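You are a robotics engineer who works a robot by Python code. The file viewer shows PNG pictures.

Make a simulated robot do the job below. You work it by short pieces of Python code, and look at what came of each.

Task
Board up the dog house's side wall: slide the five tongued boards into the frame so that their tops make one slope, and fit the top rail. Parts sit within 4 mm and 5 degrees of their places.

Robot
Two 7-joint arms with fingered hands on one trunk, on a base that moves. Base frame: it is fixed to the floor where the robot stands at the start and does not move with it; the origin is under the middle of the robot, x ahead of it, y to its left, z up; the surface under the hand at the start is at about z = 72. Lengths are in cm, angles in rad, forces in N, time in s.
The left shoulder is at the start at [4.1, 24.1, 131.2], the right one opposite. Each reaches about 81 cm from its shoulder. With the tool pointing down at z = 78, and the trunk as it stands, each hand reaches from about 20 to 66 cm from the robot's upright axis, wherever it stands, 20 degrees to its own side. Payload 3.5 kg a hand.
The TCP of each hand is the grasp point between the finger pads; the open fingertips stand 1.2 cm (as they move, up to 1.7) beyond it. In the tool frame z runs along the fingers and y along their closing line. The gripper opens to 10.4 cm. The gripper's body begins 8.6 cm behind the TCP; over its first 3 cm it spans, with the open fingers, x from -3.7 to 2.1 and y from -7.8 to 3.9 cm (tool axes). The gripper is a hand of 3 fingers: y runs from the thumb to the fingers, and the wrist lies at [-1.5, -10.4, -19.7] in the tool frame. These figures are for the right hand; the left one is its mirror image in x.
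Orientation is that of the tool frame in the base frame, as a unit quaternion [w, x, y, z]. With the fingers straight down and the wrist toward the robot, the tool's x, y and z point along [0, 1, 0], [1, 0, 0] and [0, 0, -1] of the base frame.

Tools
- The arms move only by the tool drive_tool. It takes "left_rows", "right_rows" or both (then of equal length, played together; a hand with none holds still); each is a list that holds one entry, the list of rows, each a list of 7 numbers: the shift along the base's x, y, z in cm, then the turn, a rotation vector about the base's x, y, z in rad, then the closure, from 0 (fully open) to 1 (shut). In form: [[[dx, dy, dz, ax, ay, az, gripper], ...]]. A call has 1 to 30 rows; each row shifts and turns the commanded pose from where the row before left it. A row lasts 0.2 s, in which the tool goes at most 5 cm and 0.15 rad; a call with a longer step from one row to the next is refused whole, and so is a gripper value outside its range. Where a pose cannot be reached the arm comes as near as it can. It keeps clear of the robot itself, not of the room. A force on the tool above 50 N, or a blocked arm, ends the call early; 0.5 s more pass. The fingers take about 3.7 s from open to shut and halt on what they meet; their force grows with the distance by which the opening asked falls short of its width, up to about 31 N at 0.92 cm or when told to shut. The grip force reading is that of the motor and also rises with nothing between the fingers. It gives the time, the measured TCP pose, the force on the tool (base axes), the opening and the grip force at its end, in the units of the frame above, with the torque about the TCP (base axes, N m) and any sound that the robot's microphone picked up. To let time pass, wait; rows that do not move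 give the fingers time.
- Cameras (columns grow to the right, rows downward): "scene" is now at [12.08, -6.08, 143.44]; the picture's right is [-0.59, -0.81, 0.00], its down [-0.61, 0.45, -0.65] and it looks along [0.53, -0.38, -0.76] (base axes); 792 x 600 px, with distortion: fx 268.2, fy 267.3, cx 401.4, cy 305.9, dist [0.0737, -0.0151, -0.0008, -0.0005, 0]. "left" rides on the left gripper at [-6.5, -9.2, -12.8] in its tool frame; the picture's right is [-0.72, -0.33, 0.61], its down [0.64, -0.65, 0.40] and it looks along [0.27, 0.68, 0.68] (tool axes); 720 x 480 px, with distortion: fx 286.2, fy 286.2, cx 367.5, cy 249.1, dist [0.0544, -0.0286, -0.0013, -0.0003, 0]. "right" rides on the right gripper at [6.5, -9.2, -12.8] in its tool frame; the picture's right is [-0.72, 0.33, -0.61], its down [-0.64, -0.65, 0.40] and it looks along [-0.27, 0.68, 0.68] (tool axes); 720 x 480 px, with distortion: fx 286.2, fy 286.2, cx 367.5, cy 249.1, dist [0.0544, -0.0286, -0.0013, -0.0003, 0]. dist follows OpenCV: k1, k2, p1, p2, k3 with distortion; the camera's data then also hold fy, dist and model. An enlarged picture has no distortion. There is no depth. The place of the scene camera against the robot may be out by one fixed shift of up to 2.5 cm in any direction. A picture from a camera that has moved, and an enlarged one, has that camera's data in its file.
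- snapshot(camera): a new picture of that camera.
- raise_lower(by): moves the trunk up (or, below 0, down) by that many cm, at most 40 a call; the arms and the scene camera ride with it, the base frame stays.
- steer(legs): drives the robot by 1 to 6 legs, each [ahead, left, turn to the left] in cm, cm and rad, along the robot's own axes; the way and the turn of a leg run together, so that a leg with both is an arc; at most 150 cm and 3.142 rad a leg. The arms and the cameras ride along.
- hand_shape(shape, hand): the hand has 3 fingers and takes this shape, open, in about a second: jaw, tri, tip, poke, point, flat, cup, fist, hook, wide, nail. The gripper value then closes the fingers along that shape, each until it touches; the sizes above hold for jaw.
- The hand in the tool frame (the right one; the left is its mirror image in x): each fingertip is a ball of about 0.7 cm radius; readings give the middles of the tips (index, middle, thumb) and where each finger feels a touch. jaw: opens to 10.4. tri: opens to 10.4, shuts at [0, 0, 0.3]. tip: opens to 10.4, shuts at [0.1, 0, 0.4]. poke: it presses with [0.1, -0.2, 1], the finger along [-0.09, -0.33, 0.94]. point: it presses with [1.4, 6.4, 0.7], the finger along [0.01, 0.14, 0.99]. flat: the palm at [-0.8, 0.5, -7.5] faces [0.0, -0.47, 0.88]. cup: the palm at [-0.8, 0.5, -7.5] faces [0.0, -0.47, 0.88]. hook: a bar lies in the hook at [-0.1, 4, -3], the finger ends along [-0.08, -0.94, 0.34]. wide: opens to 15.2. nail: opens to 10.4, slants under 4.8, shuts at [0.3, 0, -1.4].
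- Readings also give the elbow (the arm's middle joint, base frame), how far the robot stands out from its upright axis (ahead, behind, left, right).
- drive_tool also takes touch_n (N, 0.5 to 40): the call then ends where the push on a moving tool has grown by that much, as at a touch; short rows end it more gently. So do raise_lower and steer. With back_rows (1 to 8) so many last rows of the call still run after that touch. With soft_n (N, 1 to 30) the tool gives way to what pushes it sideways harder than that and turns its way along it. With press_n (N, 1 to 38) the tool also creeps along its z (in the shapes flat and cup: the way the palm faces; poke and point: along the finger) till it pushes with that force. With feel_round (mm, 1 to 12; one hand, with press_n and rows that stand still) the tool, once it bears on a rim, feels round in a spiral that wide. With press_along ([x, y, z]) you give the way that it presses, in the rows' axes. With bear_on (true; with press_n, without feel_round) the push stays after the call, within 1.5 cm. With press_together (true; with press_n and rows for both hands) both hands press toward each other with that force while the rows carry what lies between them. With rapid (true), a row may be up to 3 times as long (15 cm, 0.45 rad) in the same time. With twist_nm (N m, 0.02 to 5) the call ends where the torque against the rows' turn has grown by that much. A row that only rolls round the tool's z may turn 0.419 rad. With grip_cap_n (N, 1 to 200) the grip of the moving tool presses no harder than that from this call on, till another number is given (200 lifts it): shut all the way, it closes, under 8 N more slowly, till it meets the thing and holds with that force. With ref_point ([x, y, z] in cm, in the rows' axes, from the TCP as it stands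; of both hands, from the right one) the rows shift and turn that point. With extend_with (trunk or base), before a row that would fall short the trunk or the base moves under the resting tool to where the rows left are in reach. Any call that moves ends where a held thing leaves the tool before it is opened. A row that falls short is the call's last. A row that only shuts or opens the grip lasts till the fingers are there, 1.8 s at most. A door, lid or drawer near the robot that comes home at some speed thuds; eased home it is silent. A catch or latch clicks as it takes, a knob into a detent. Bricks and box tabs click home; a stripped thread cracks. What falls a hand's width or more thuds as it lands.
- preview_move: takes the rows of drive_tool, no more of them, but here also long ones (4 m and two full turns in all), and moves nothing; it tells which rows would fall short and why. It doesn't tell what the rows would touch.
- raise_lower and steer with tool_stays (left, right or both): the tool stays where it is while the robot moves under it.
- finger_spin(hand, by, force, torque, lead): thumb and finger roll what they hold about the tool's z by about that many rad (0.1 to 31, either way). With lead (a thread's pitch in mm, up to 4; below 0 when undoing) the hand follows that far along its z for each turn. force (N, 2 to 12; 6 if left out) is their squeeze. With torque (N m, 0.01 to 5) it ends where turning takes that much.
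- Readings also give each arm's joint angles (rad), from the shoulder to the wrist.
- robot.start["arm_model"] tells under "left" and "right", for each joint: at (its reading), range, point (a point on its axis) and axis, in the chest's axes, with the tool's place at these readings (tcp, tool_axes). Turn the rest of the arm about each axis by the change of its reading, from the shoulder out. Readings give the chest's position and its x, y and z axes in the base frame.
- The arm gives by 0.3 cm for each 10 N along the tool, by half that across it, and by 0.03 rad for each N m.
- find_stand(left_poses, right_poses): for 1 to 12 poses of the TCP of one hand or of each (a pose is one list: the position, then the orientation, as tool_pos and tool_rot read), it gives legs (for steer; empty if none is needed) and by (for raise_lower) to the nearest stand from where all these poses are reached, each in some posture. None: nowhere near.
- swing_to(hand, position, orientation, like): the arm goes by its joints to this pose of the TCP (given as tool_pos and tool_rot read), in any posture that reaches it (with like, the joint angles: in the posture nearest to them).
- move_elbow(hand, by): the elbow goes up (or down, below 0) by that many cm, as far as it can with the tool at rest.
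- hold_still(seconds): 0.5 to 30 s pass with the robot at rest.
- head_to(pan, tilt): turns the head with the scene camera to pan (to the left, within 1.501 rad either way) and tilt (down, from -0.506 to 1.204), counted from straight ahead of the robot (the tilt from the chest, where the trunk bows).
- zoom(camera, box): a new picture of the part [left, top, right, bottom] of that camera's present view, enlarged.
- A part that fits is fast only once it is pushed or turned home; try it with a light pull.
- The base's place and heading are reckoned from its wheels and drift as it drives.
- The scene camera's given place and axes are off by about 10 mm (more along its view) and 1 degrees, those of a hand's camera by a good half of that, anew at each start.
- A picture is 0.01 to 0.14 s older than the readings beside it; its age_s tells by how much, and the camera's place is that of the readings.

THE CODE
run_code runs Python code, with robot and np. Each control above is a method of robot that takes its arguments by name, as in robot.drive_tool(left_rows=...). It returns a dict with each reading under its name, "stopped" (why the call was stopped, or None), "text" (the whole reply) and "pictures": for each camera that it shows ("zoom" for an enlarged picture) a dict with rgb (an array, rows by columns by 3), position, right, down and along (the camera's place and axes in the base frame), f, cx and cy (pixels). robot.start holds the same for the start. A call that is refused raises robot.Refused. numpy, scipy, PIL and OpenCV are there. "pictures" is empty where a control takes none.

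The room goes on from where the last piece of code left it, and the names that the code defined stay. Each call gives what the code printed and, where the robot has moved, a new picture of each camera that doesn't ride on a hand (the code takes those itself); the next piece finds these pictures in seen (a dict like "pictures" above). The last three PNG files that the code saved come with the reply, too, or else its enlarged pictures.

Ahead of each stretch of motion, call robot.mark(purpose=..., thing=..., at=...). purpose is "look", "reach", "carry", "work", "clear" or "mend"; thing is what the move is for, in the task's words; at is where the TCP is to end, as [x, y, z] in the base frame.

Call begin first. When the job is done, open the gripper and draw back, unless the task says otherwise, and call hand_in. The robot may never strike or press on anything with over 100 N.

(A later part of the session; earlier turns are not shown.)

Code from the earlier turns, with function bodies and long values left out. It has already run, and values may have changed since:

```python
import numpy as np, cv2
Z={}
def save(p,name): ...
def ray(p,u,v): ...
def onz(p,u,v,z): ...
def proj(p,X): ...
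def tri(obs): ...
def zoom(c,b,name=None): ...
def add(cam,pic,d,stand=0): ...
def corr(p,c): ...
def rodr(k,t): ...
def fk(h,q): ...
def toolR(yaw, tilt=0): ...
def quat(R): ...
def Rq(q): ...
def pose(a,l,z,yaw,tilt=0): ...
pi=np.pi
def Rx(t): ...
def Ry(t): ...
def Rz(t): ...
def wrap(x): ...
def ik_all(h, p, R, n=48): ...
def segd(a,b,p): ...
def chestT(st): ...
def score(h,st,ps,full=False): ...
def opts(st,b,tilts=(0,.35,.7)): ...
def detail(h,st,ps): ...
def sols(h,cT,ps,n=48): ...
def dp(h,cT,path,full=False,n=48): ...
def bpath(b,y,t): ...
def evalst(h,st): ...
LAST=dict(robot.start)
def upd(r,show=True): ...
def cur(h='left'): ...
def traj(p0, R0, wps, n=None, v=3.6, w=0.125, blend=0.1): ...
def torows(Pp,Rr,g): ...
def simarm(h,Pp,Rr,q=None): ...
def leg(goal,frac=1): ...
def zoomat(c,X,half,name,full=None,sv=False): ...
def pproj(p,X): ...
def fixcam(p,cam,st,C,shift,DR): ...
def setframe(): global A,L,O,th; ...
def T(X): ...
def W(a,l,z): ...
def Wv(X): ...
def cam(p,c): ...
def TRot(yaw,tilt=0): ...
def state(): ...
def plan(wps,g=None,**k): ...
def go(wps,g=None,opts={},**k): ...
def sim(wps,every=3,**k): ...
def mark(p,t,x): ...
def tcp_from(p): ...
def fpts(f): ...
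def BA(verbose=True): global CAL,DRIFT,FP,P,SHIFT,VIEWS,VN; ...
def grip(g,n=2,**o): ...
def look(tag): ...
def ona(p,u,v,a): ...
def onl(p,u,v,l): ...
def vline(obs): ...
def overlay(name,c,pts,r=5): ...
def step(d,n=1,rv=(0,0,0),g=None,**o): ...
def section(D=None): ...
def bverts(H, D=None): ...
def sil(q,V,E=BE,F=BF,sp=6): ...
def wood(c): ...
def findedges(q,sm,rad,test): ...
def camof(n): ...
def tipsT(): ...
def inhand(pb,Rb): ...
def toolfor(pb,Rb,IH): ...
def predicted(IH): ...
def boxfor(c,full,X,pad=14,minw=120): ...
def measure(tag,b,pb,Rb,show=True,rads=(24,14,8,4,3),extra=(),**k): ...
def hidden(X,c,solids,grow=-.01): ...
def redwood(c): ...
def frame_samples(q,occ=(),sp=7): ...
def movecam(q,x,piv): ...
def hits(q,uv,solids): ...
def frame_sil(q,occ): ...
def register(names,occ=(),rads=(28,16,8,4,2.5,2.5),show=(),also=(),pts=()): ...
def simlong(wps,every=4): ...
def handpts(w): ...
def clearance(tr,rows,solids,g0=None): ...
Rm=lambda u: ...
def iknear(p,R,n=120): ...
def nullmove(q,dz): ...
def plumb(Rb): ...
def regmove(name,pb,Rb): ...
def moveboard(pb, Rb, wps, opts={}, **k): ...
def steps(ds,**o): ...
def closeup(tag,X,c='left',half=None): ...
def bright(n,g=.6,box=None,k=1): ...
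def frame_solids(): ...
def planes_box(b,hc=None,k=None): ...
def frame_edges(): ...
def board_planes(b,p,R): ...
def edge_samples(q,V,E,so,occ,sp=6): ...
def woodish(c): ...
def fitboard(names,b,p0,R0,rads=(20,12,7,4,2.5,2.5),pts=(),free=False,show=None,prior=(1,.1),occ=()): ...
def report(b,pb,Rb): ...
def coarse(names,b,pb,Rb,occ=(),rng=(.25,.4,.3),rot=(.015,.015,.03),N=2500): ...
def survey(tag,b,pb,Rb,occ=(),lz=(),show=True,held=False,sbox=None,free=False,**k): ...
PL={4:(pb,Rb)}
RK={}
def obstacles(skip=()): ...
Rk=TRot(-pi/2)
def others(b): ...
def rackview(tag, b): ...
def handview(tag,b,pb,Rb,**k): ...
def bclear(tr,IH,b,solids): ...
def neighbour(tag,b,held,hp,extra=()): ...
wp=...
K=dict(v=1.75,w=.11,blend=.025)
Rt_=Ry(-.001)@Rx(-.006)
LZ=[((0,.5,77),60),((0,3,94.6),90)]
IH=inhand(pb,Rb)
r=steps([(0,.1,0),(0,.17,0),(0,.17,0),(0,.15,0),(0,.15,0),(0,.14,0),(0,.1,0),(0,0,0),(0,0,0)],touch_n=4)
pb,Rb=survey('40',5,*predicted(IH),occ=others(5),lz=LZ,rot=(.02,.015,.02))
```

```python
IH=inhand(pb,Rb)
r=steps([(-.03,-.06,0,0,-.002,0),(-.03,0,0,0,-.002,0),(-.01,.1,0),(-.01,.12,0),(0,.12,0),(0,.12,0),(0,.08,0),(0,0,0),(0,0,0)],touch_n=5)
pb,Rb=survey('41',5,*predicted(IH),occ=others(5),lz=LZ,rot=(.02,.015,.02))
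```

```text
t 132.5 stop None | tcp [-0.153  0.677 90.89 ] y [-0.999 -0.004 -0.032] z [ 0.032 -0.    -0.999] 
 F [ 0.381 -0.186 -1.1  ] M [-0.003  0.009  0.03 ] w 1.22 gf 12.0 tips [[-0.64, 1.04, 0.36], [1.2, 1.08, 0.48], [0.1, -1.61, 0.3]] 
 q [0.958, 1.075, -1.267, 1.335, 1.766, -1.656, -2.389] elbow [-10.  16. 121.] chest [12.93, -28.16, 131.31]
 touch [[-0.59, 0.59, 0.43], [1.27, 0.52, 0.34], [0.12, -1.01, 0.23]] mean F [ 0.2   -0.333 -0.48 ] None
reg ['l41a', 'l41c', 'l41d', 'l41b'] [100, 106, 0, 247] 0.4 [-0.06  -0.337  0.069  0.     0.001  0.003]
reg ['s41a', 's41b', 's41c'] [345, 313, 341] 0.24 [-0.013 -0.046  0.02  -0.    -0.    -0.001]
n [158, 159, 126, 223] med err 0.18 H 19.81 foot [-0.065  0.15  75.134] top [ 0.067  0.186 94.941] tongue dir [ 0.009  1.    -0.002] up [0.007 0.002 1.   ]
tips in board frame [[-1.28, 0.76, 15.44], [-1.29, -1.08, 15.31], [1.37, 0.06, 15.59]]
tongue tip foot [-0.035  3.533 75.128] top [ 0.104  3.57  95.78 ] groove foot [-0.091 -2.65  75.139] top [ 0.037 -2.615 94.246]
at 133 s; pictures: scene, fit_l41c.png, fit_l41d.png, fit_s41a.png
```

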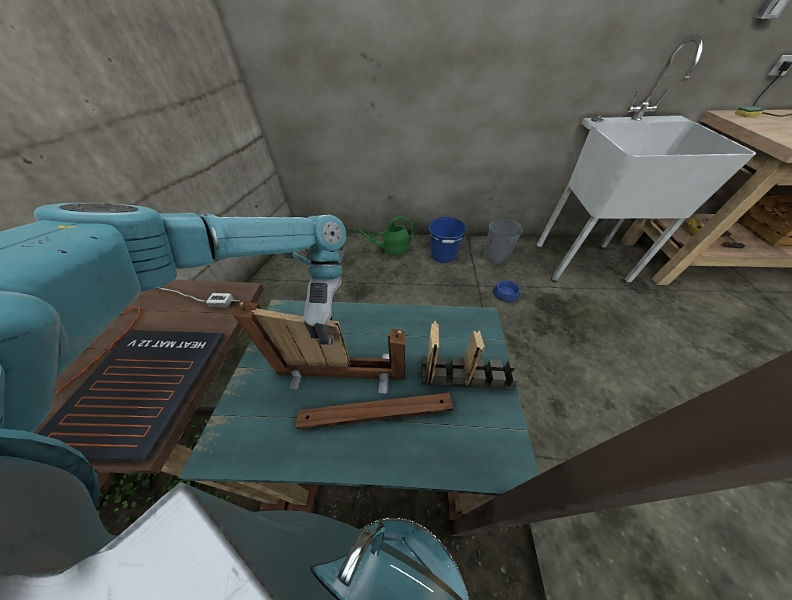

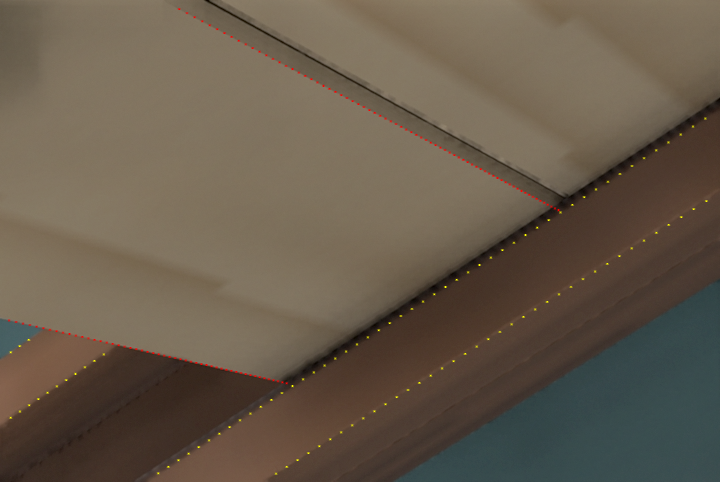

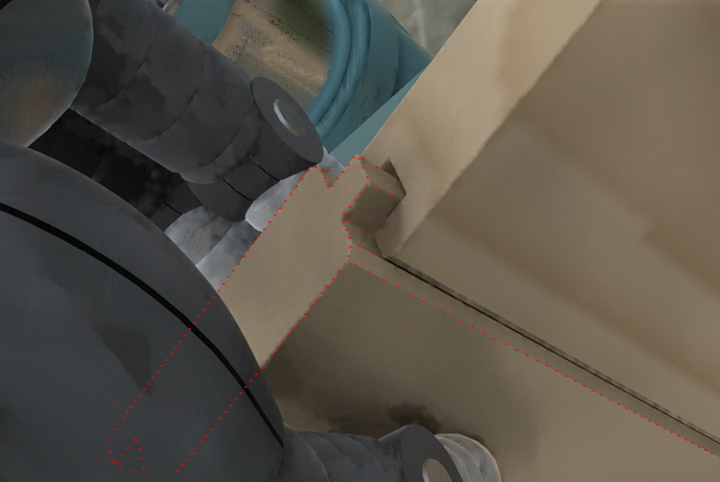

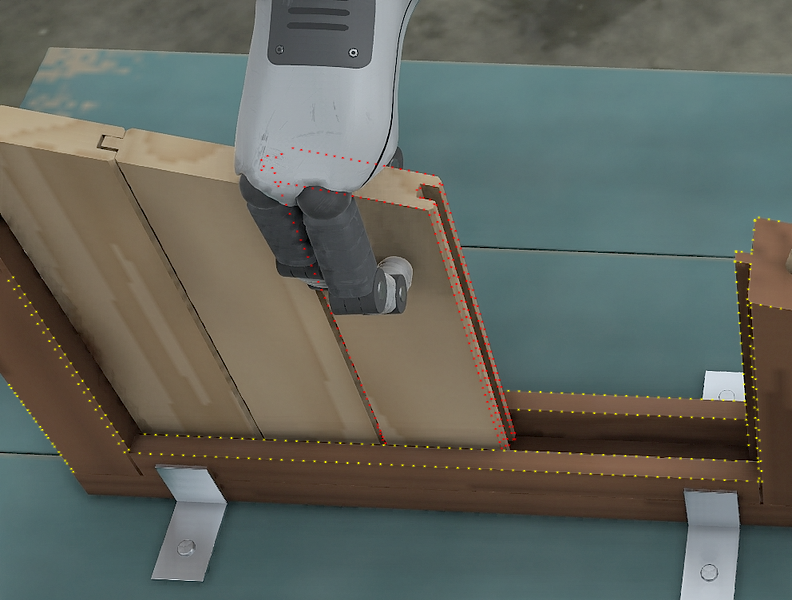

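```python
IH=inhand(pb,Rb)
r=steps([(-.02,0,-.15),(-.02,0,-.18),(0,0,-.17),(0,.05,-.1),(0,.08,-.03),(0,.1,0),(0,0,0),(0,0,0)],touch_n=6)
pb,Rb=survey('42',5,*predicted(IH),occ=others(5),lz=LZ,rot=(.01,.01,.02),show=False)
assert pb[2]<74.64 and pb[1]>.1
del RK[5]; PL[5]=(pb,Rb)
t=T(cur()[0]); R_0=cur()[1]
mark('clear','third board',t+[0,-3,6.5])
r=grip(.64,1); t=T(cur()[0])
mark('reach','fourth board',(-.35,-24.45,88))
wp=[(t+[0,-.8,2.5],R_0),(t+[0,-4,6],R_0),((0,-15,97),TRot(-2.3)),((-.3,-23,96.3),TRot(-1.65)),((-.35,-24.45,94.7),Rk)]
print(clearance(*plan(wp,blend=.04),obstacles()))
r=go(wp,blend=.04)
pb,Rb=rackview('43',1); zoomat('scene',W(0,0,86),80,'s43a',Z['s43'],True);
```

```text
t 134.3 stop None | tcp [-0.357  0.839 90.4  ] y [-0.999 -0.004 -0.035] z [ 0.035 -0.003 -0.999] 
 F [ 0.468 -5.34  -0.5  ] M [-0.048  0.015  0.01 ] w 1.25 gf 12.1 tips [[-0.64, 1.04, 0.36], [1.14, 1.1, 0.3], [0.1, -1.61, 0.3]] 
 q [0.946, 1.072, -1.267, 1.326, 1.763, -1.642, -2.402] elbow [-10.  16. 121.] chest [12.92, -28.21, 131.31]
 touch [[-0.67, 0.49, 0.37], [1.11, 0.65, 0.34], [0.05, -1.11, 0.18]] mean F [ 0.187 -4.739 -0.82 ] None
reg ['l42a', 'l42c', 'l42d', 'l42b'] [94, 116, 0, 252] 0.32 [-0.086 -0.418  0.187  0.001  0.001  0.003]
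reg ['s42a', 's42b', 's42c'] [327, 293, 340] 0.23 [ 0.    -0.046  0.019 -0.    -0.    -0.001]
n [143, 154, 90, 216] med err 0.18 H 19.81 foot [-0.099  0.162 74.555] top [-0.01   0.203 94.362] tongue dir [ 0.002  1.    -0.002] up [0.005 0.002 1.   ]
tips in board frame [[-1.45, 0.84, 15.64], [-1.49, -0.94, 15.7], [1.21, 0.13, 15.8]]
tongue tip foot [-0.093  3.545 74.548] top [ 0.     3.588 95.201] groove foot [-0.105 -2.638 74.561] top [-0.018 -2.598 93.668]
t 136.6 stop None | tcp [-0.353  0.798 90.39 ] y [-0.999 -0.004 -0.035] z [ 0.035 -0.003 -0.999] 
 F [ 0.127 -0.062  0.1  ] M [-0.     0.032  0.   ] w 3.72 gf 0.0 tips [[-0.6, 2.52, 0.47], [0.99, 2.58, 0.24], [-0.04, -2.72, 0.26]] 
 q [0.946, 1.068, -1.267, 1.325, 1.763, -1.644, -2.4] elbow [-10.  16. 121.] chest [12.93, -28.15, 131.31]
[0.7 0.6 0.6 2.1 3.8 5.3 5.  4.5 3.7 3.5 3.6 3.7 3.4 3.2 3.1 2.8 2.3 2. ]
t 140.3 stop None | tcp [ -0.29  -24.539  94.59 ] y [-0.005 -1.     0.006] z [-0.009 -0.006 -1.   ] 
 F [-0.284 -0.098 -0.1  ] M [ 0.013 -0.006  0.   ] w 3.73 gf 0.0 tips [[-0.6, 2.52, 0.47], [0.99, 2.58, 0.24], [-0.04, -2.72, 0.26]] 
 q [0.995, 0.909, -1.251, 1.67, 1.431, -0.803, -0.412] elbow [ -9.  12. 120.] chest [12.93, -28.16, 131.28]
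n [394] med err 0.2 H 18.41 foot [ -0.311 -24.318  73.38 ] top [ -0.299 -24.317  91.788] tongue dir [ 1.    -0.    -0.001] up [0.001 0.    1.   ]
nominal top [ -0.326 -24.248  92.05 ] tips [[-0.91, -27.06, 94.14], [0.68, -27.12, 94.36], [-0.32, -21.82, 94.32]]
at 140 s; pictures: scene, fit_l43a.png, s43a.png
```

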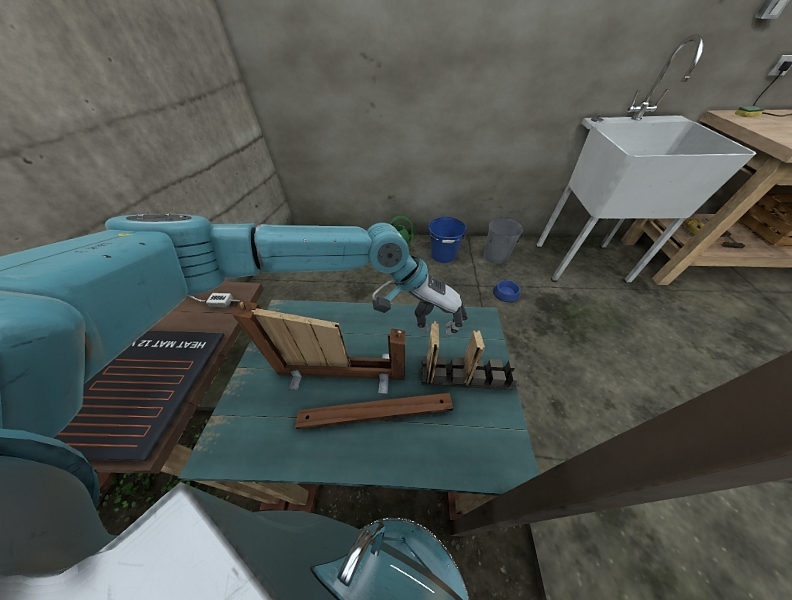

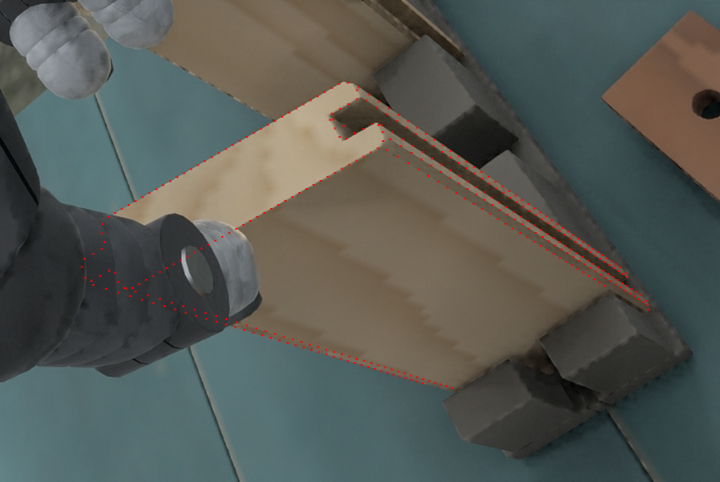

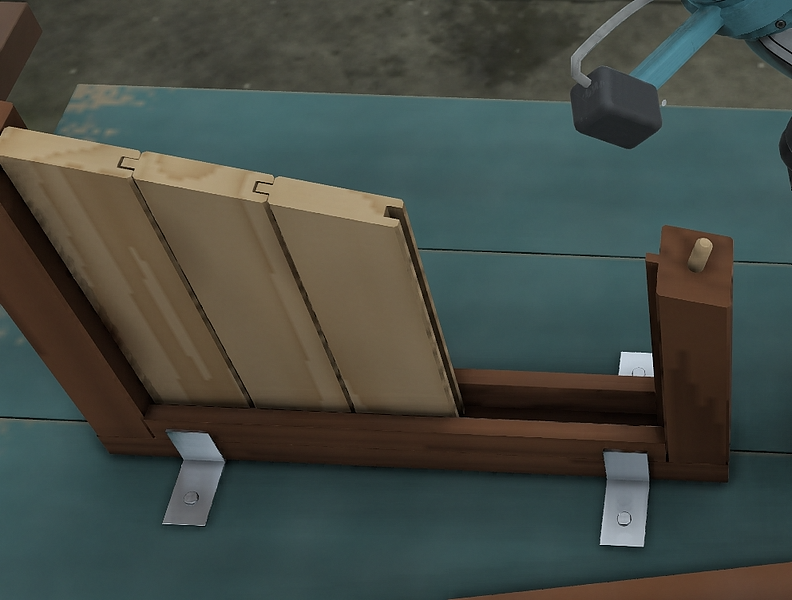

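```python
t=T(cur()[0])
r=go([((-.3,-24.5,87.8),Rk)],v=1.6)
r=grip(1,2,grip_cap_n=12); print(r.get('left_touch'),r.get('left_mean force'))
assert len(r['left_touch'])==3 and LAST['left_grasp_force']>9
IH=inhand(pb,Rb)
mark('carry','fourth board',(.2,-5.4,89))
r=steps([(0,0,z) for z in(.15,.35,.6,.8,.9,.9,.8,.5,.3)])
pb,Rb=handview('44',1,*predicted(IH))
IH=inhand(pb,Rb); pe,Re=toolfor((0,-7.3,77.7),np.eye(3),IH); print(pe)
wp=[((-6.5,-24.3,93.2),Rk),((-8.5,-22,93.2),TRot(-1.35)),((-8,-14,93),TRot(-.7)),((-5,-8.8,92.6),TRot(-.18)),(pe,Re)]
K=dict(v=1.6,w=.11,blend=.03); tr,rows=plan(wp,**K); cl=bclear(tr,IH,1,obstacles([1])); print(len(rows[0]),cl,clearance(tr,rows,obstacles([1]))); sim(wp,**K)
```

```text
t 142.1 stop None | tcp [ -0.345 -24.103  87.69 ] y [ 0.001 -1.     0.   ] z [ 0.  0. -1.] 
 F [ 0.447 -0.375 -1.   ] M [ 0.016 -0.016  0.01 ] w 3.73 gf 0.1 tips [[-0.6, 2.52, 0.47], [0.99, 2.58, 0.24], [-0.04, -2.72, 0.26]] 
 q [0.89, 0.831, -1.272, 1.517, 1.408, -0.691, -0.517] elbow [-10.  10. 117.] chest [12.94, -28.16, 131.28]
t 144.2 stop None | tcp [ -0.367 -24.1    87.67 ] y [ 0.001 -1.     0.   ] z [ 0.  0. -1.] 
 F [ 0.639 -0.626  0.2  ] M [-0.013  0.006  0.   ] w 1.31 gf 12.0 tips [[-0.63, 1.06, 0.45], [1.14, 1.19, 0.33], [-0.02, -1.56, 0.32]] 
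 q [0.888, 0.831, -1.272, 1.517, 1.408, -0.691, -0.517] elbow [-10.  10. 117.] chest [12.93, -28.16, 131.28]
[[-0.59, 0.7, 0.47], [1.13, 0.72, 0.27], [0.06, -0.89, 0.29]] [0.03, 0.06, 0.16]
t 146.3 stop None | tcp [ -0.171 -24.148  93.12 ] y [ 0.001 -1.     0.   ] z [ 0.  0. -1.] 
 F [ 0.232 -0.978  0.7  ] M [-0.013  0.006  0.   ] w 1.3 gf 12.0 tips [[-0.63, 1.06, 0.45], [1.14, 1.19, 0.33], [0.06, -1.5, 0.31]] 
 q [0.958, 0.899, -1.236, 1.653, 1.398, -0.792, -0.414] elbow [ -9.  12. 119.] chest [12.94, -28.17, 131.28]
 touch [[-0.59, 0.67, 0.43], [1.03, 0.73, 0.37], [0.15, -0.97, 0.37]] mean F None None
n [420] med err 0.2 H 18.41 foot [  0.    -24.141  78.82 ] top [ -0.291 -24.136  97.225] tongue dir [1.    0.001 0.016] up [-0.016  0.     1.   ]
tips in board frame [[1.07, -0.58, 13.86], [1.2, 1.19, 13.95], [-1.49, 0.11, 13.99]]
[ 0.011 -7.245 92.001]
22 [1.5 1.5 1.5 1.6 1.6 1.6 1.6 1.7 2.3 3.  3.1 3.2 3.4 3.4 3.1 2.7 2.3 2.  1.6 1.3 1.2 1.  1. ] [4.7 4.7 4.9 5.5 5.5 5.7 6.8 8.  7.4 6.4 5.5 4.7 4.  3.5 3.1 3.  3.2 3.3 3.5 3.7 4.3 4.1 4. ]
[ -0.2 -24.1  93.1] [ 0.96  0.9  -1.24  1.65  1.4  -0.79 -0.42] [ -9.  12. 119.] 0.0
[ -3.4 -24.2  93.2] [ 0.93  0.93 -1.25  1.78  1.28 -0.77 -0.27] [-10.  12. 119.] 0.0
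[ -7.5 -23.1  93.2] [ 0.84  0.99 -1.24  2.    0.98 -0.78  0.1 ] [-11.  15. 118.] 0.0
[ -8.3 -19.3  93.1] [ 0.66  1.09 -1.15  2.18  0.6  -0.87  0.62] [-13.  18. 118.] 0.0
[ -8.1 -15.3  93. ] [ 0.5   1.16 -1.07  2.3   0.35 -1.02  1.03] [-15.  21. 119.] 0.0
[ -6.7 -11.7  92.8] [ 0.41  1.19 -1.02  2.33  0.23 -1.2   1.34] [-16.  22. 119.] 0.0
[-4.5 -8.7 92.5] [ 0.38  1.18 -0.97  2.31  0.21 -1.36  1.56] [-16.  22. 119.] 0.0
[-0.5 -7.4 92.1] [ 0.41  1.17 -0.93  2.19  0.28 -1.35  1.61] [-16.  21. 119.] 0.0
[ 0.  -7.2 92. ] [ 0.41  1.16 -0.92  2.17  0.28 -1.35  1.61] [-16.  21. 119.] 0.0
every row is in reach
left fingertips at the last pose, as now bent (base frame): [[63.8, -35.5, 91.6], [64.5, -34.0, 91.6], [61.6, -34.0, 91.7]]
at 146 s; pictures: scene, fit_l44a.png
```

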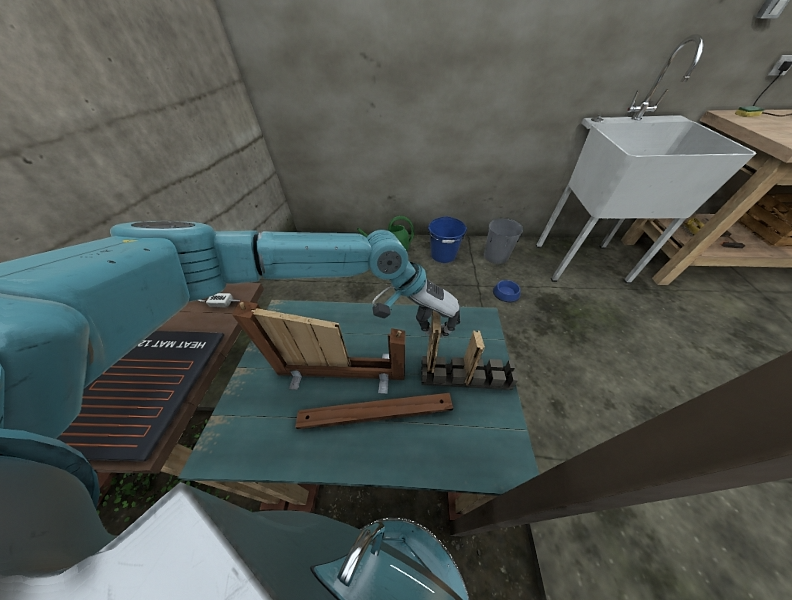

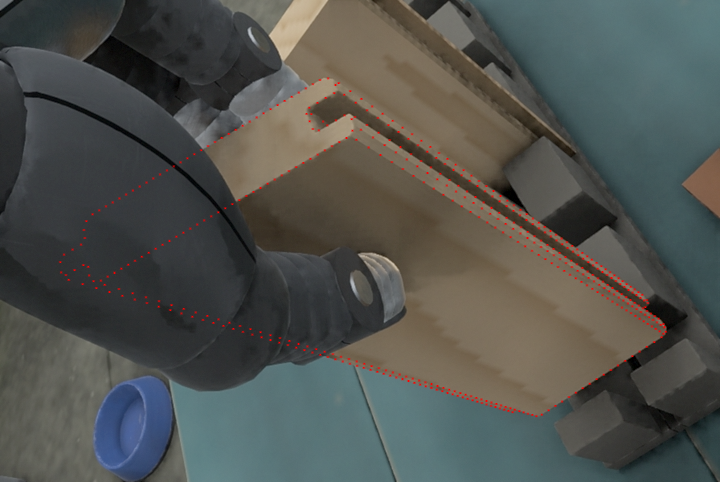

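```python
r=go(wp,**K); print(r.get('left_touch'))
pb,Rb=handview('45',1,*predicted(IH))
pb,Rb=survey('45',1,pb,Rb,occ=others(1),held=True); P5=PL[5]; neighbour('45',5,1,(pb,Rb))
```

```text
t 151.1 stop None | tcp [ 0.002 -7.31  92.01 ] y [1.    0.002 0.   ] z [ 0.   -0.01 -1.  ] 
 F [ 0.127 -0.062 -0.5  ] M [-0.003 -0.022 -0.04 ] w 1.27 gf 12.1 tips [[-0.63, 1.06, 0.45], [1.14, 1.19, 0.33], [0.07, -1.45, 0.3]] 
 q [0.429, 1.164, -0.948, 2.169, 0.281, -1.354, 1.623] elbow [-15.  21. 119.] chest [13.01, -28.12, 131.27]
[[-0.53, 0.72, 0.38], [1.09, 0.69, 0.24], [0.14, -0.89, 0.3]]
n [428] med err 0.16 H 18.41 foot [-0.031 -7.35  77.65 ] top [-0.09  -7.42  96.057] tongue dir [0.001 1.    0.004] up [-0.003 -0.004  1.   ]
tips in board frame [[1.14, -0.54, 13.92], [1.27, 1.23, 14.01], [-1.37, 0.16, 14.06]]
reg ['l45a', 'l45b'] [148, 180] 0.34 [-0.108  0.045  0.11  -0.001 -0.001 -0.   ]
reg ['s45a', 's45b', 's45c'] [283, 230, 272] 0.3 [ 0.009 -0.042  0.017 -0.    -0.    -0.001]
n [412, 280] med err 0.26 H 18.41 foot [-0.122 -7.335 77.801] top [-0.217 -7.4   96.208] tongue dir [0.004 1.    0.004] up [-0.005 -0.004  1.   ]
tips in board frame [[1.17, -0.52, 13.88], [1.29, 1.25, 13.97], [-1.35, 0.17, 14.03]]
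tongue tip foot [-0.11  -3.952 77.813] top [-0.21  -4.02  97.066] groove foot [ -0.132 -10.135  77.791] top [ -0.224 -10.198  95.498]
n [347, 118, 158] med err 0.27 H 19.81 foot [-0.02   0.163 74.594] top [-0.016  0.172 94.401] tongue dir [ 0.008  1.    -0.   ] up [0. 0. 1.]
tongue tip foot [ 0.008  3.546 74.592] top [ 0.013  3.555 95.245] groove foot [-0.044 -2.637 74.595] top [-0.039 -2.628 93.702]
at 151 s; pictures: scene, fit_l45a.png, fit_s45a.png
```

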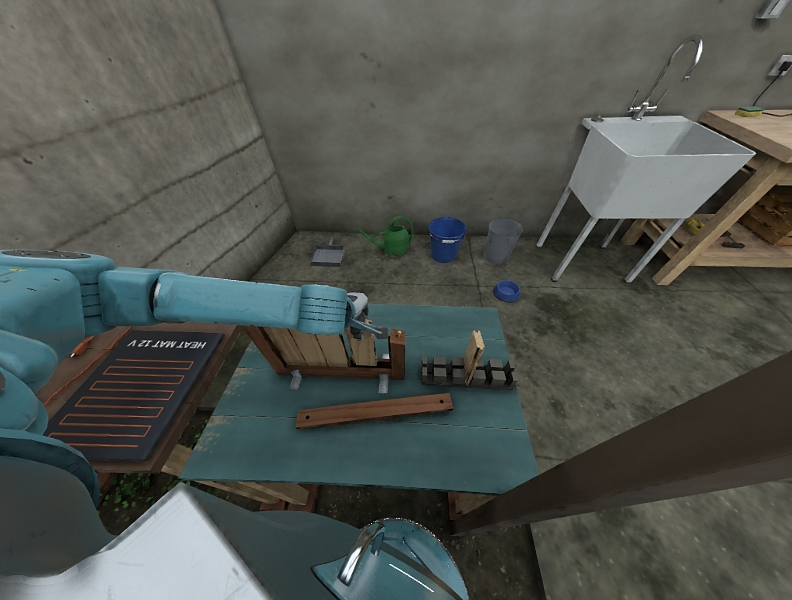

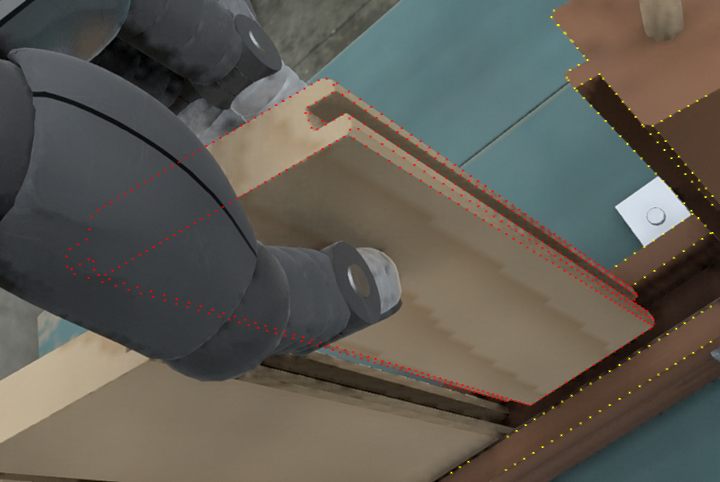

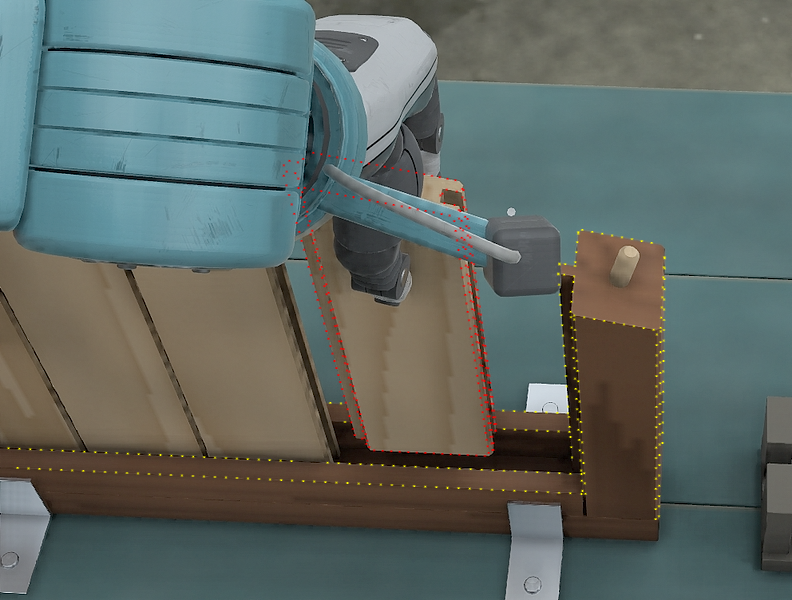

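```python
Rt_=Ry(.001)@Rx(-.01)
r,IH=moveboard(pb,Rb,[((-.05,-6.75,77.2),Rt_),((-.05,-6.5,75.15),Rt_)],v=.5,w=.012,blend=.03,opts=dict(touch_n=3))
LZ=[((0,-4,80),70),((0,-8.5,90),90)]
pb,Rb=survey('46',1,*predicted(IH),occ=others(1),lz=LZ,rot=(.02,.02,.02)); neighbour('46',5,1,(pb,Rb),['l46c'])
```

```text
t 153.4 stop None | tcp [ 0.1   -6.366 89.35 ] y [ 1.     0.001 -0.006] z [-0.006 -0.023 -1.   ] 
 F [ 0.349 -0.091 -0.8  ] M [-0.022  0.003  0.01 ] w 1.21 gf 11.8 tips [[-0.63, 1.06, 0.45], [1.14, 1.19, 0.33], [0.12, -1.46, 0.37]] 
 q [0.379, 1.164, -0.96, 2.103, 0.237, -1.258, 1.648] elbow [-16.  21. 118.] chest [13.01, -28.11, 131.27]
reg ['l46a', 'l46c', 'l46d', 'l46b'] [172, 45, 43, 187] 0.46 [-0.157 -0.049  0.007  0.     0.002 -0.001]
reg ['s46a', 's46b', 's46c'] [287, 194, 267] 0.28 [ 0.    -0.049  0.022 -0.    -0.    -0.001]
n [418, 380, 502, 210] med err 0.27 H 18.41 foot [ 0.034 -6.722 75.152] top [-0.06  -6.217 93.552] tongue dir [ 0.024  0.999 -0.027] up [-0.005  0.027  1.   ]
tips in board frame [[1.03, -0.69, 13.73], [1.12, 1.09, 13.85], [-1.51, 0.0, 13.84]]
tongue tip foot [ 0.115 -3.342 75.059] top [ 0.017 -2.813 94.305] groove foot [-0.033 -9.52  75.228] top [-0.123 -9.034 92.929]
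n [194, 85, 142, 281] med err 0.18 H 19.81 foot [ 0.061  0.211 74.587] top [ 0.04   0.185 94.395] tongue dir [0.01  1.    0.001] up [-0.001 -0.001  1.   ]
tongue tip foot [ 0.095  3.593 74.592] top [ 0.074  3.567 95.245] groove foot [ 0.033 -2.589 74.584] top [ 0.013 -2.614 93.691]
at 153 s; pictures: scene, fit_l46c.png, fit_l46d.png, fit_s46a.png
```

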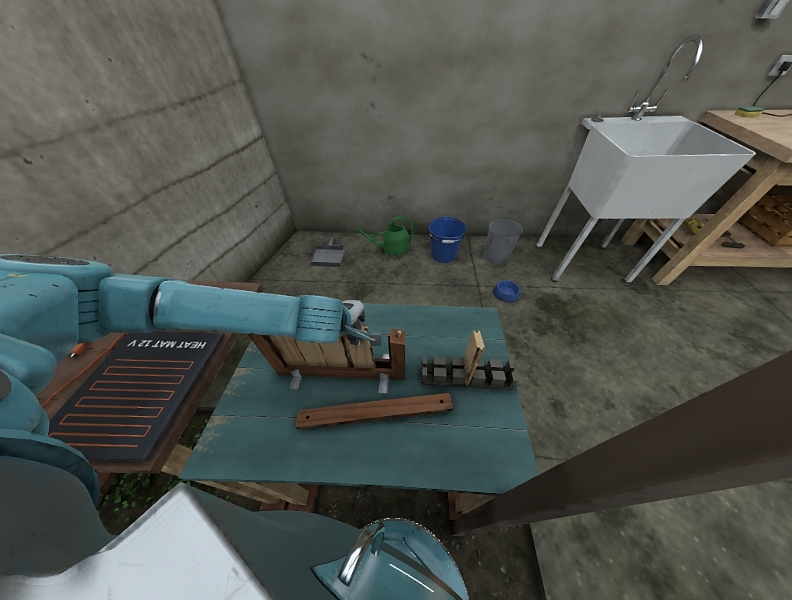

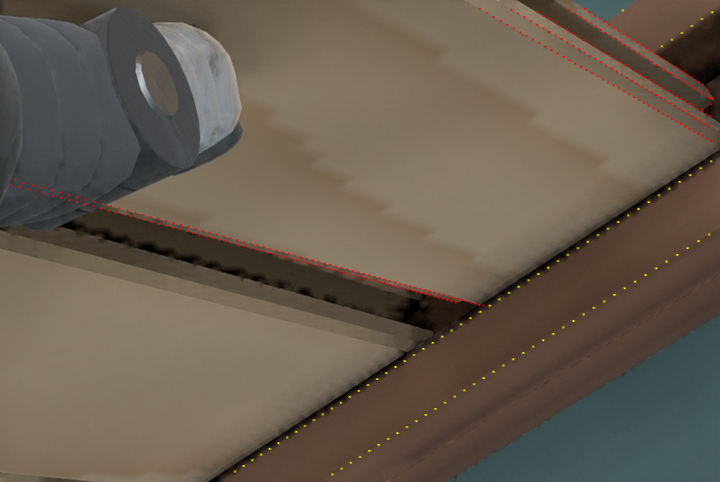

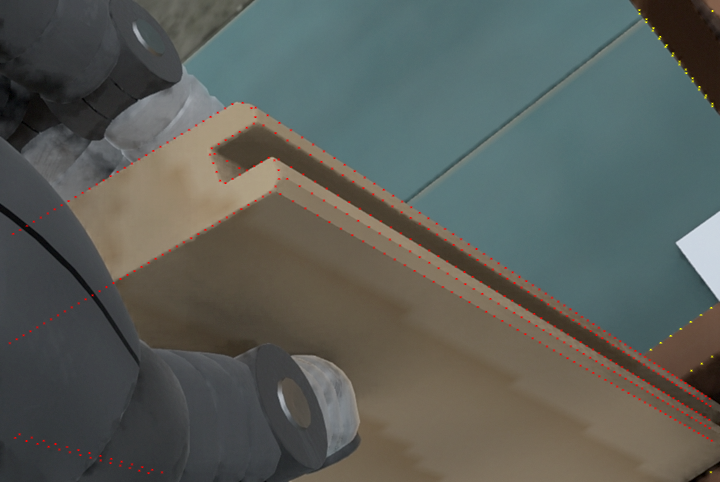

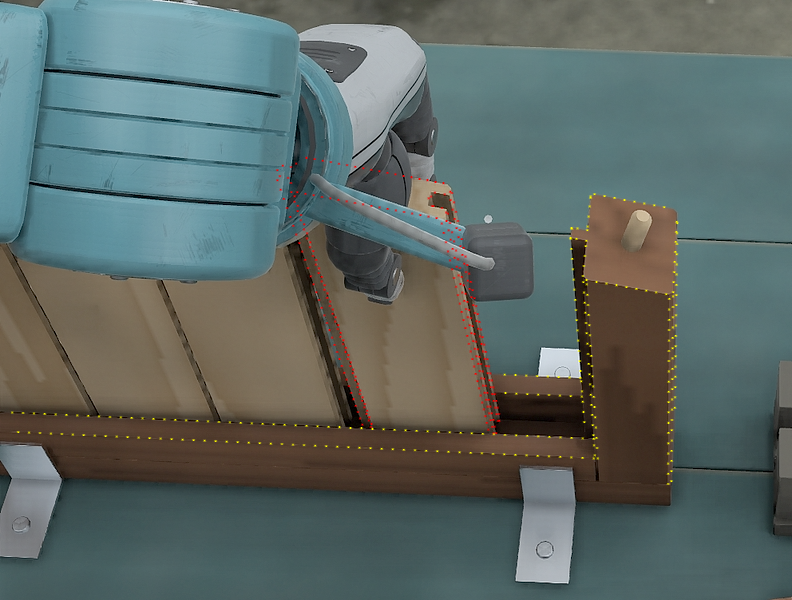

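```python
IH=inhand(pb,Rb)
r=steps([(0,.1,0,0,.002,0),(0,.15,0,0,.002,0),(0,.15,0),(0,.15,0),(0,.12,0,.005,0,0),(0,.08,0,.007,0,.004),(0,.06,0,.007,0,.005),(0,.05,0,.005,0,.005),(0,0,0),(0,0,0)],touch_n=4)
pb,Rb=survey('47',1,*predicted(IH),occ=others(1),lz=LZ,rot=(.025,.015,.02))
```

```text
t 155.6 stop None | tcp [ 0.189 -5.214 89.41 ] y [ 1.     0.019 -0.017] z [-0.017 -0.003 -1.   ] 
 F [ 0.248  0.509 -0.6  ] M [ 0.035 -0.009 -0.02 ] w 1.22 gf 12.1 tips [[-0.63, 1.06, 0.45], [1.14, 1.19, 0.33], [0.12, -1.46, 0.37]] 
 q [0.375, 1.18, -0.956, 2.103, 0.257, -1.269, 1.646] elbow [-16.  22. 119.] chest [13.01, -28.11, 131.27]
 touch [[-0.62, 0.6, 0.37], [1.18, 0.78, 0.27], [0.01, -1.01, 0.36]] mean F [-0.135 -0.068 -0.76 ] None
reg ['l47a', 'l47c', 'l47d', 'l47b'] [103, 99, 39, 227] 0.49 [-0.254 -0.07   0.096  0.001 -0.002  0.001]
reg ['s47a', 's47b', 's47c'] [298, 201, 285] 0.29 [-0.004 -0.049  0.021 -0.    -0.    -0.001]
n [350, 330, 470, 159] med err 0.3 H 18.41 foot [-0.005 -5.418 75.176] top [-0.044 -5.449 93.584] tongue dir [0.015 1.    0.002] up [-0.002 -0.002  1.   ]
tips in board frame [[1.07, -0.42, 13.89], [1.14, 1.35, 14.0], [-1.48, 0.24, 14.01]]
tongue tip foot [ 0.046 -2.036 75.182] top [ 0.004 -2.068 94.435] groove foot [-0.046 -8.218 75.172] top [-0.084 -8.248 92.879]
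at 156 s; pictures: scene, fit_l47c.png, fit_l47d.png, fit_s47a.png
```

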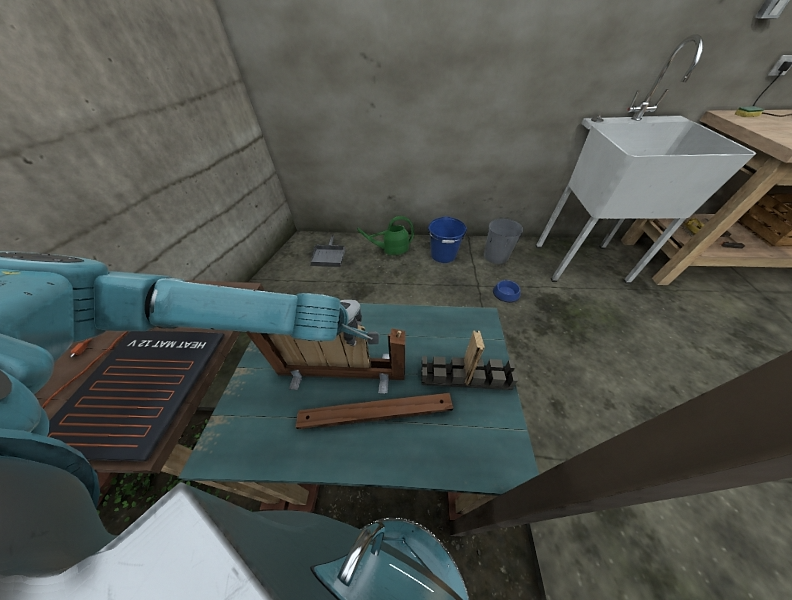

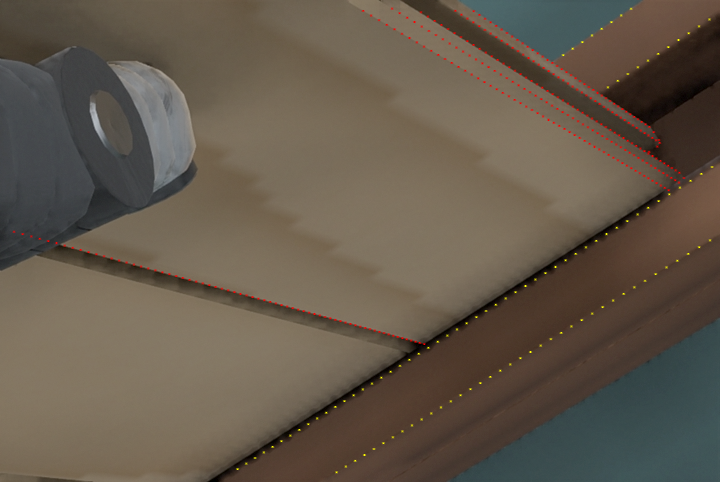

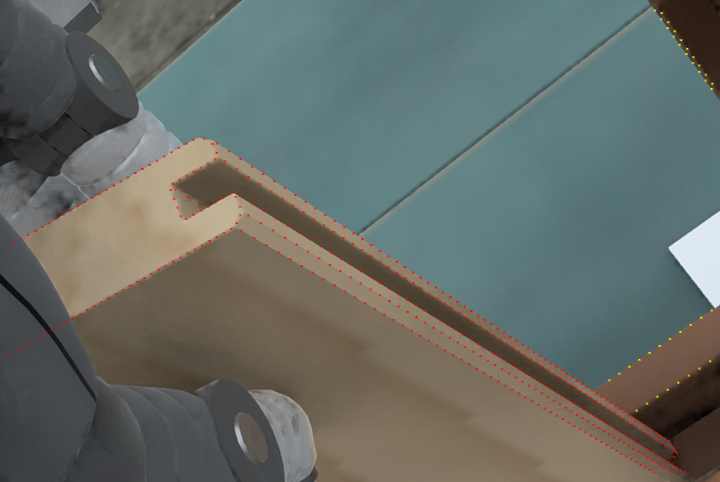

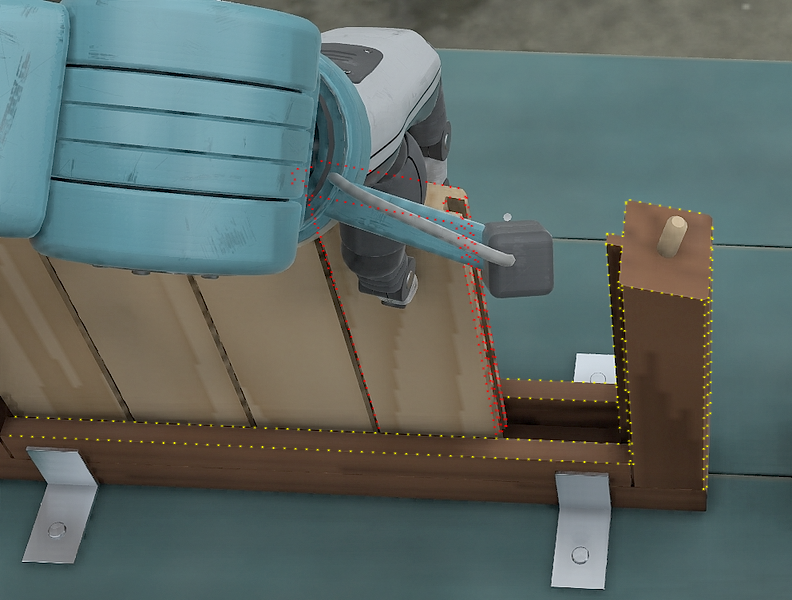

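```python
IH=inhand(pb,Rb)
r=steps([(.015,0,-.15,0,0,.005),(.015,0,-.2,0,0,.005),(0,0,-.17,0,0,.003),(0,.05,-.1),(0,.08,-.03),(0,.1,0),(0,0,0),(0,0,0)],touch_n=6)
pb,Rb=survey('48',1,*predicted(IH),occ=others(1),lz=LZ,rot=(.01,.01,.02))
t=T(cur()[0]); R_0=cur()[1]
simlong([(t+[0,-3,6.5],R_0),((0,-22,96),TRot(-.9)),((.1,-34.4,93),Rk),((.1,-34.4,86.6),Rk),((.1,-34.4,92),Rk),((0,-26,106),TRot(-2.1)),((0,-11,107),TRot(-pi)),((0,-11,88),TRot(-pi))],every=4)
```

```text
t 157.4 stop None | tcp [ 0.195 -5.201 88.65 ] y [ 1.     0.024 -0.016] z [-0.016 -0.006 -1.   ] 
 F [ 0.369 -1.988 -0.2  ] M [-0.023  0.035  0.01 ] w 1.24 gf 12.5 tips [[-0.63, 1.06, 0.45], [1.14, 1.19, 0.33], [0.07, -1.46, 0.27]] 
 q [0.365, 1.171, -0.958, 2.087, 0.243, -1.26, 1.656] elbow [-16.  22. 119.] chest [13.0, -28.14, 131.27]
 touch [[-0.68, 0.61, 0.39], [1.15, 0.68, 0.32], [-0.06, -1.0, 0.31]] mean F [ 0.638 -1.695  0.06 ] None
reg ['l48a', 'l48c', 'l48d', 'l48b'] [105, 92, 43, 244] 0.44 [-0.046 -0.116  0.031 -0.001 -0.    -0.001]
reg ['s48a', 's48b', 's48c'] [299, 201, 294] 0.29 [ 0.002 -0.048  0.02  -0.    -0.    -0.001]
n [360, 387, 443, 167] med err 0.29 H 18.41 foot [-0.05  -5.395 74.529] top [-0.035 -5.379 92.936] tongue dir [-0.001  1.    -0.001] up [0.001 0.001 1.   ]
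tips in board frame [[1.26, -0.57, 13.68], [1.35, 1.21, 13.79], [-1.27, 0.08, 13.9]]
tongue tip foot [-0.053 -2.012 74.526] top [-0.037 -1.996 93.779] groove foot [-0.047 -8.195 74.531] top [-0.032 -8.18  92.239]
[ 0.2 -5.2 88.6] [ 0.36  1.17 -0.96  2.08  0.24 -1.26  1.65] [-16.  22. 118.] 0.0
[  0.2 -10.4  95.3] [ 0.53  1.13 -0.92  2.2   0.39 -1.4   1.46] [-14.  20. 119.] 0.0
[  0.  -18.7  95.8] [ 0.69  1.02 -1.    2.07  0.56 -1.12  0.92] [-12.  16. 118.] 0.0
[  0.  -28.2  94.5] [ 0.9   0.79 -1.14  1.73  0.95 -0.9   0.2 ] [ -9.   9. 117.] 0.0
[  0.1 -34.4  87.5] [ 0.94  0.5  -1.21  1.22  1.31 -0.78 -0.5 ] [-10.   1. 114.] 0.0
[  0.  -30.2  99.1] [ 1.08  0.69 -1.13  1.47  1.55 -1.07 -0.7 ] [ -7.   5. 119.] 0.0
[ -0.  -22.5 106.2] [ 1.19  0.79 -1.05  1.45  1.85 -1.5  -1.21] [ -6.   7. 123.] 0.0
[ -0.  -14.5 106.8] [ 1.23  0.84 -1.08  1.39  1.91 -1.86 -1.75] [ -6.   9. 124.] 0.0
[ -0.  -11.   98.9] [ 1.11  0.83 -1.15  1.32  1.79 -1.86 -2.1 ] [ -7.   9. 121.] 0.0
[ -0. -11.  88.] [ 0.99  0.7  -1.22  1.04  1.67 -1.7  -2.32] [ -8.   6. 117.] 0.0
every row is in reach
at 157 s; pictures: scene, fit_l48c.png, fit_l48d.png, fit_s48a.png
```

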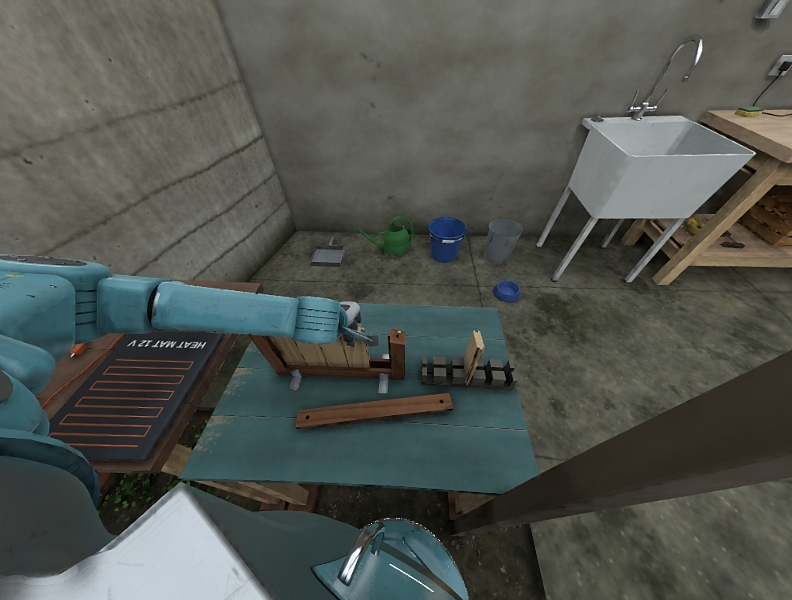

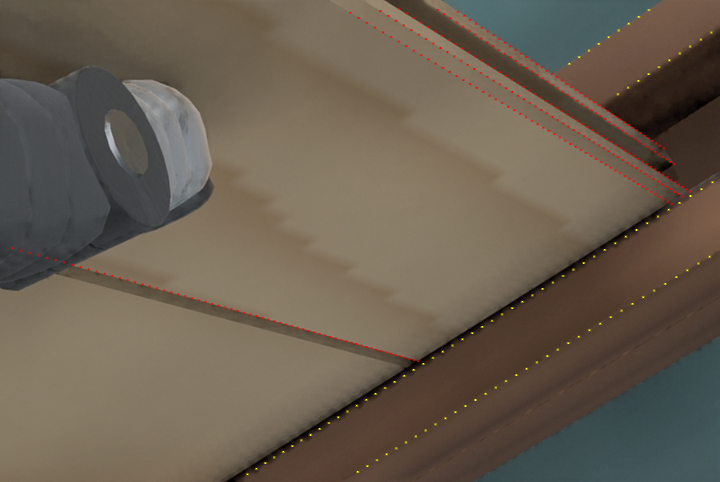

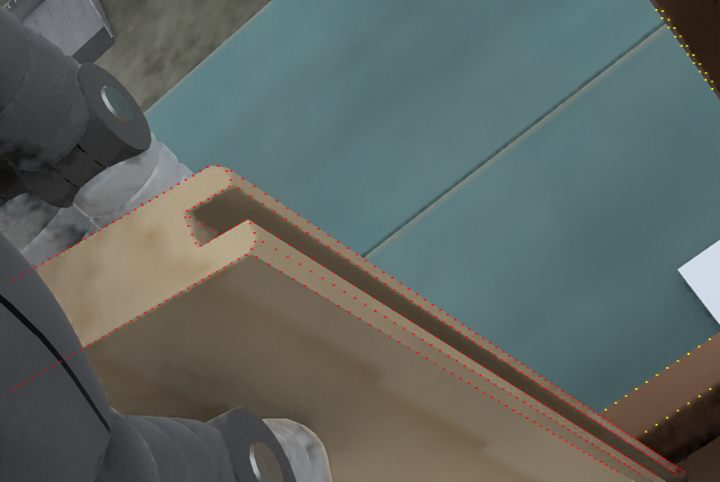

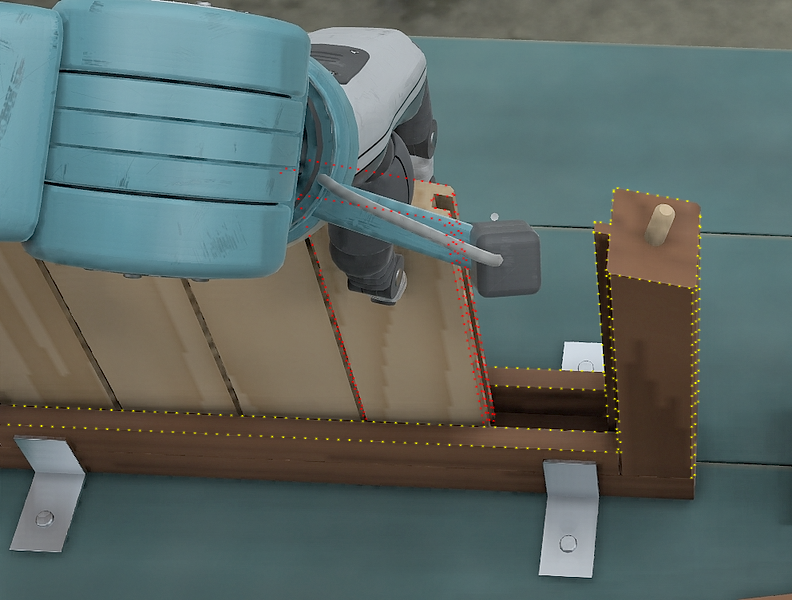

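```python
del RK[1]; PL[1]=(pb,Rb)
mark('clear','fourth board',t+[0,-3,6.5])
r=grip(.64,1); t=T(cur()[0])
mark('reach','fifth board',(.15,-34.45,86.5))
wp=[(t+[0,-.8,2.5],R_0),(t+[0,-4,6.3],R_0),((0,-18,96.5),TRot(-.7)),((.1,-31.5,95.2),TRot(-1.5)),((.15,-34.5,93.3),Rk)]
print(clearance(*plan(wp,blend=.04),obstacles()))
r=go(wp,blend=.04)
pb,Rb=rackview('49',3)
Z['s49b']=zoom('scene',[222,292,354,392]); Z['s49c']=zoom('scene',[300,300,432,400]); save(Z['s49c'],'s49c')
```

```text
t 158.8 stop None | tcp [ 0.15  -5.101 88.66 ] y [ 0.999  0.027 -0.017] z [-0.017 -0.003 -1.   ] 
 F [-0.991  1.033  0.1  ] M [0.   0.   0.03] w 3.69 gf 0.0 tips [[-0.6, 2.61, 0.4], [1.15, 2.62, 0.38], [-0.08, -2.78, 0.35]] 
 q [0.363, 1.171, -0.958, 2.087, 0.243, -1.26, 1.656] elbow [-16.  22. 119.] chest [13.0, -28.11, 131.27]
[0.8 0.8 0.8 1.7 3.5 3.4 2.8 2.9 3.2 3.3 3.3 3.9 5.  6.4 4.8 3.6 2.9 2.1 1.9]
t 162.9 stop None | tcp [ -0.122 -34.552  93.4  ] y [ 0.003 -1.    -0.003] z [ 0.004  0.003 -1.   ] 
 F [-0.029 -0.222 -0.2  ] M [-0.032 -0.     0.01 ] w 3.77 gf 0.1 tips [[-0.6, 2.61, 0.4], [1.15, 2.62, 0.38], [-0.08, -2.78, 0.35]] 
 q [1.018, 0.569, -1.197, 1.393, 1.274, -0.876, -0.347] elbow [ -9.   2. 116.] chest [13.01, -28.11, 131.24]
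n [327] med err 0.13 H 17.01 foot [  0.256 -34.159  73.402] top [  0.234 -34.147  90.409] tongue dir [-1.     0.002 -0.001] up [-0.001  0.001  1.   ]
nominal top [  0.252 -34.195  90.668] tips [[-0.71, -37.16, 92.99], [1.04, -37.17, 93.02], [-0.21, -31.77, 93.06]]
at 163 s; pictures: scene, fit_l49a.png, s49c.png
```

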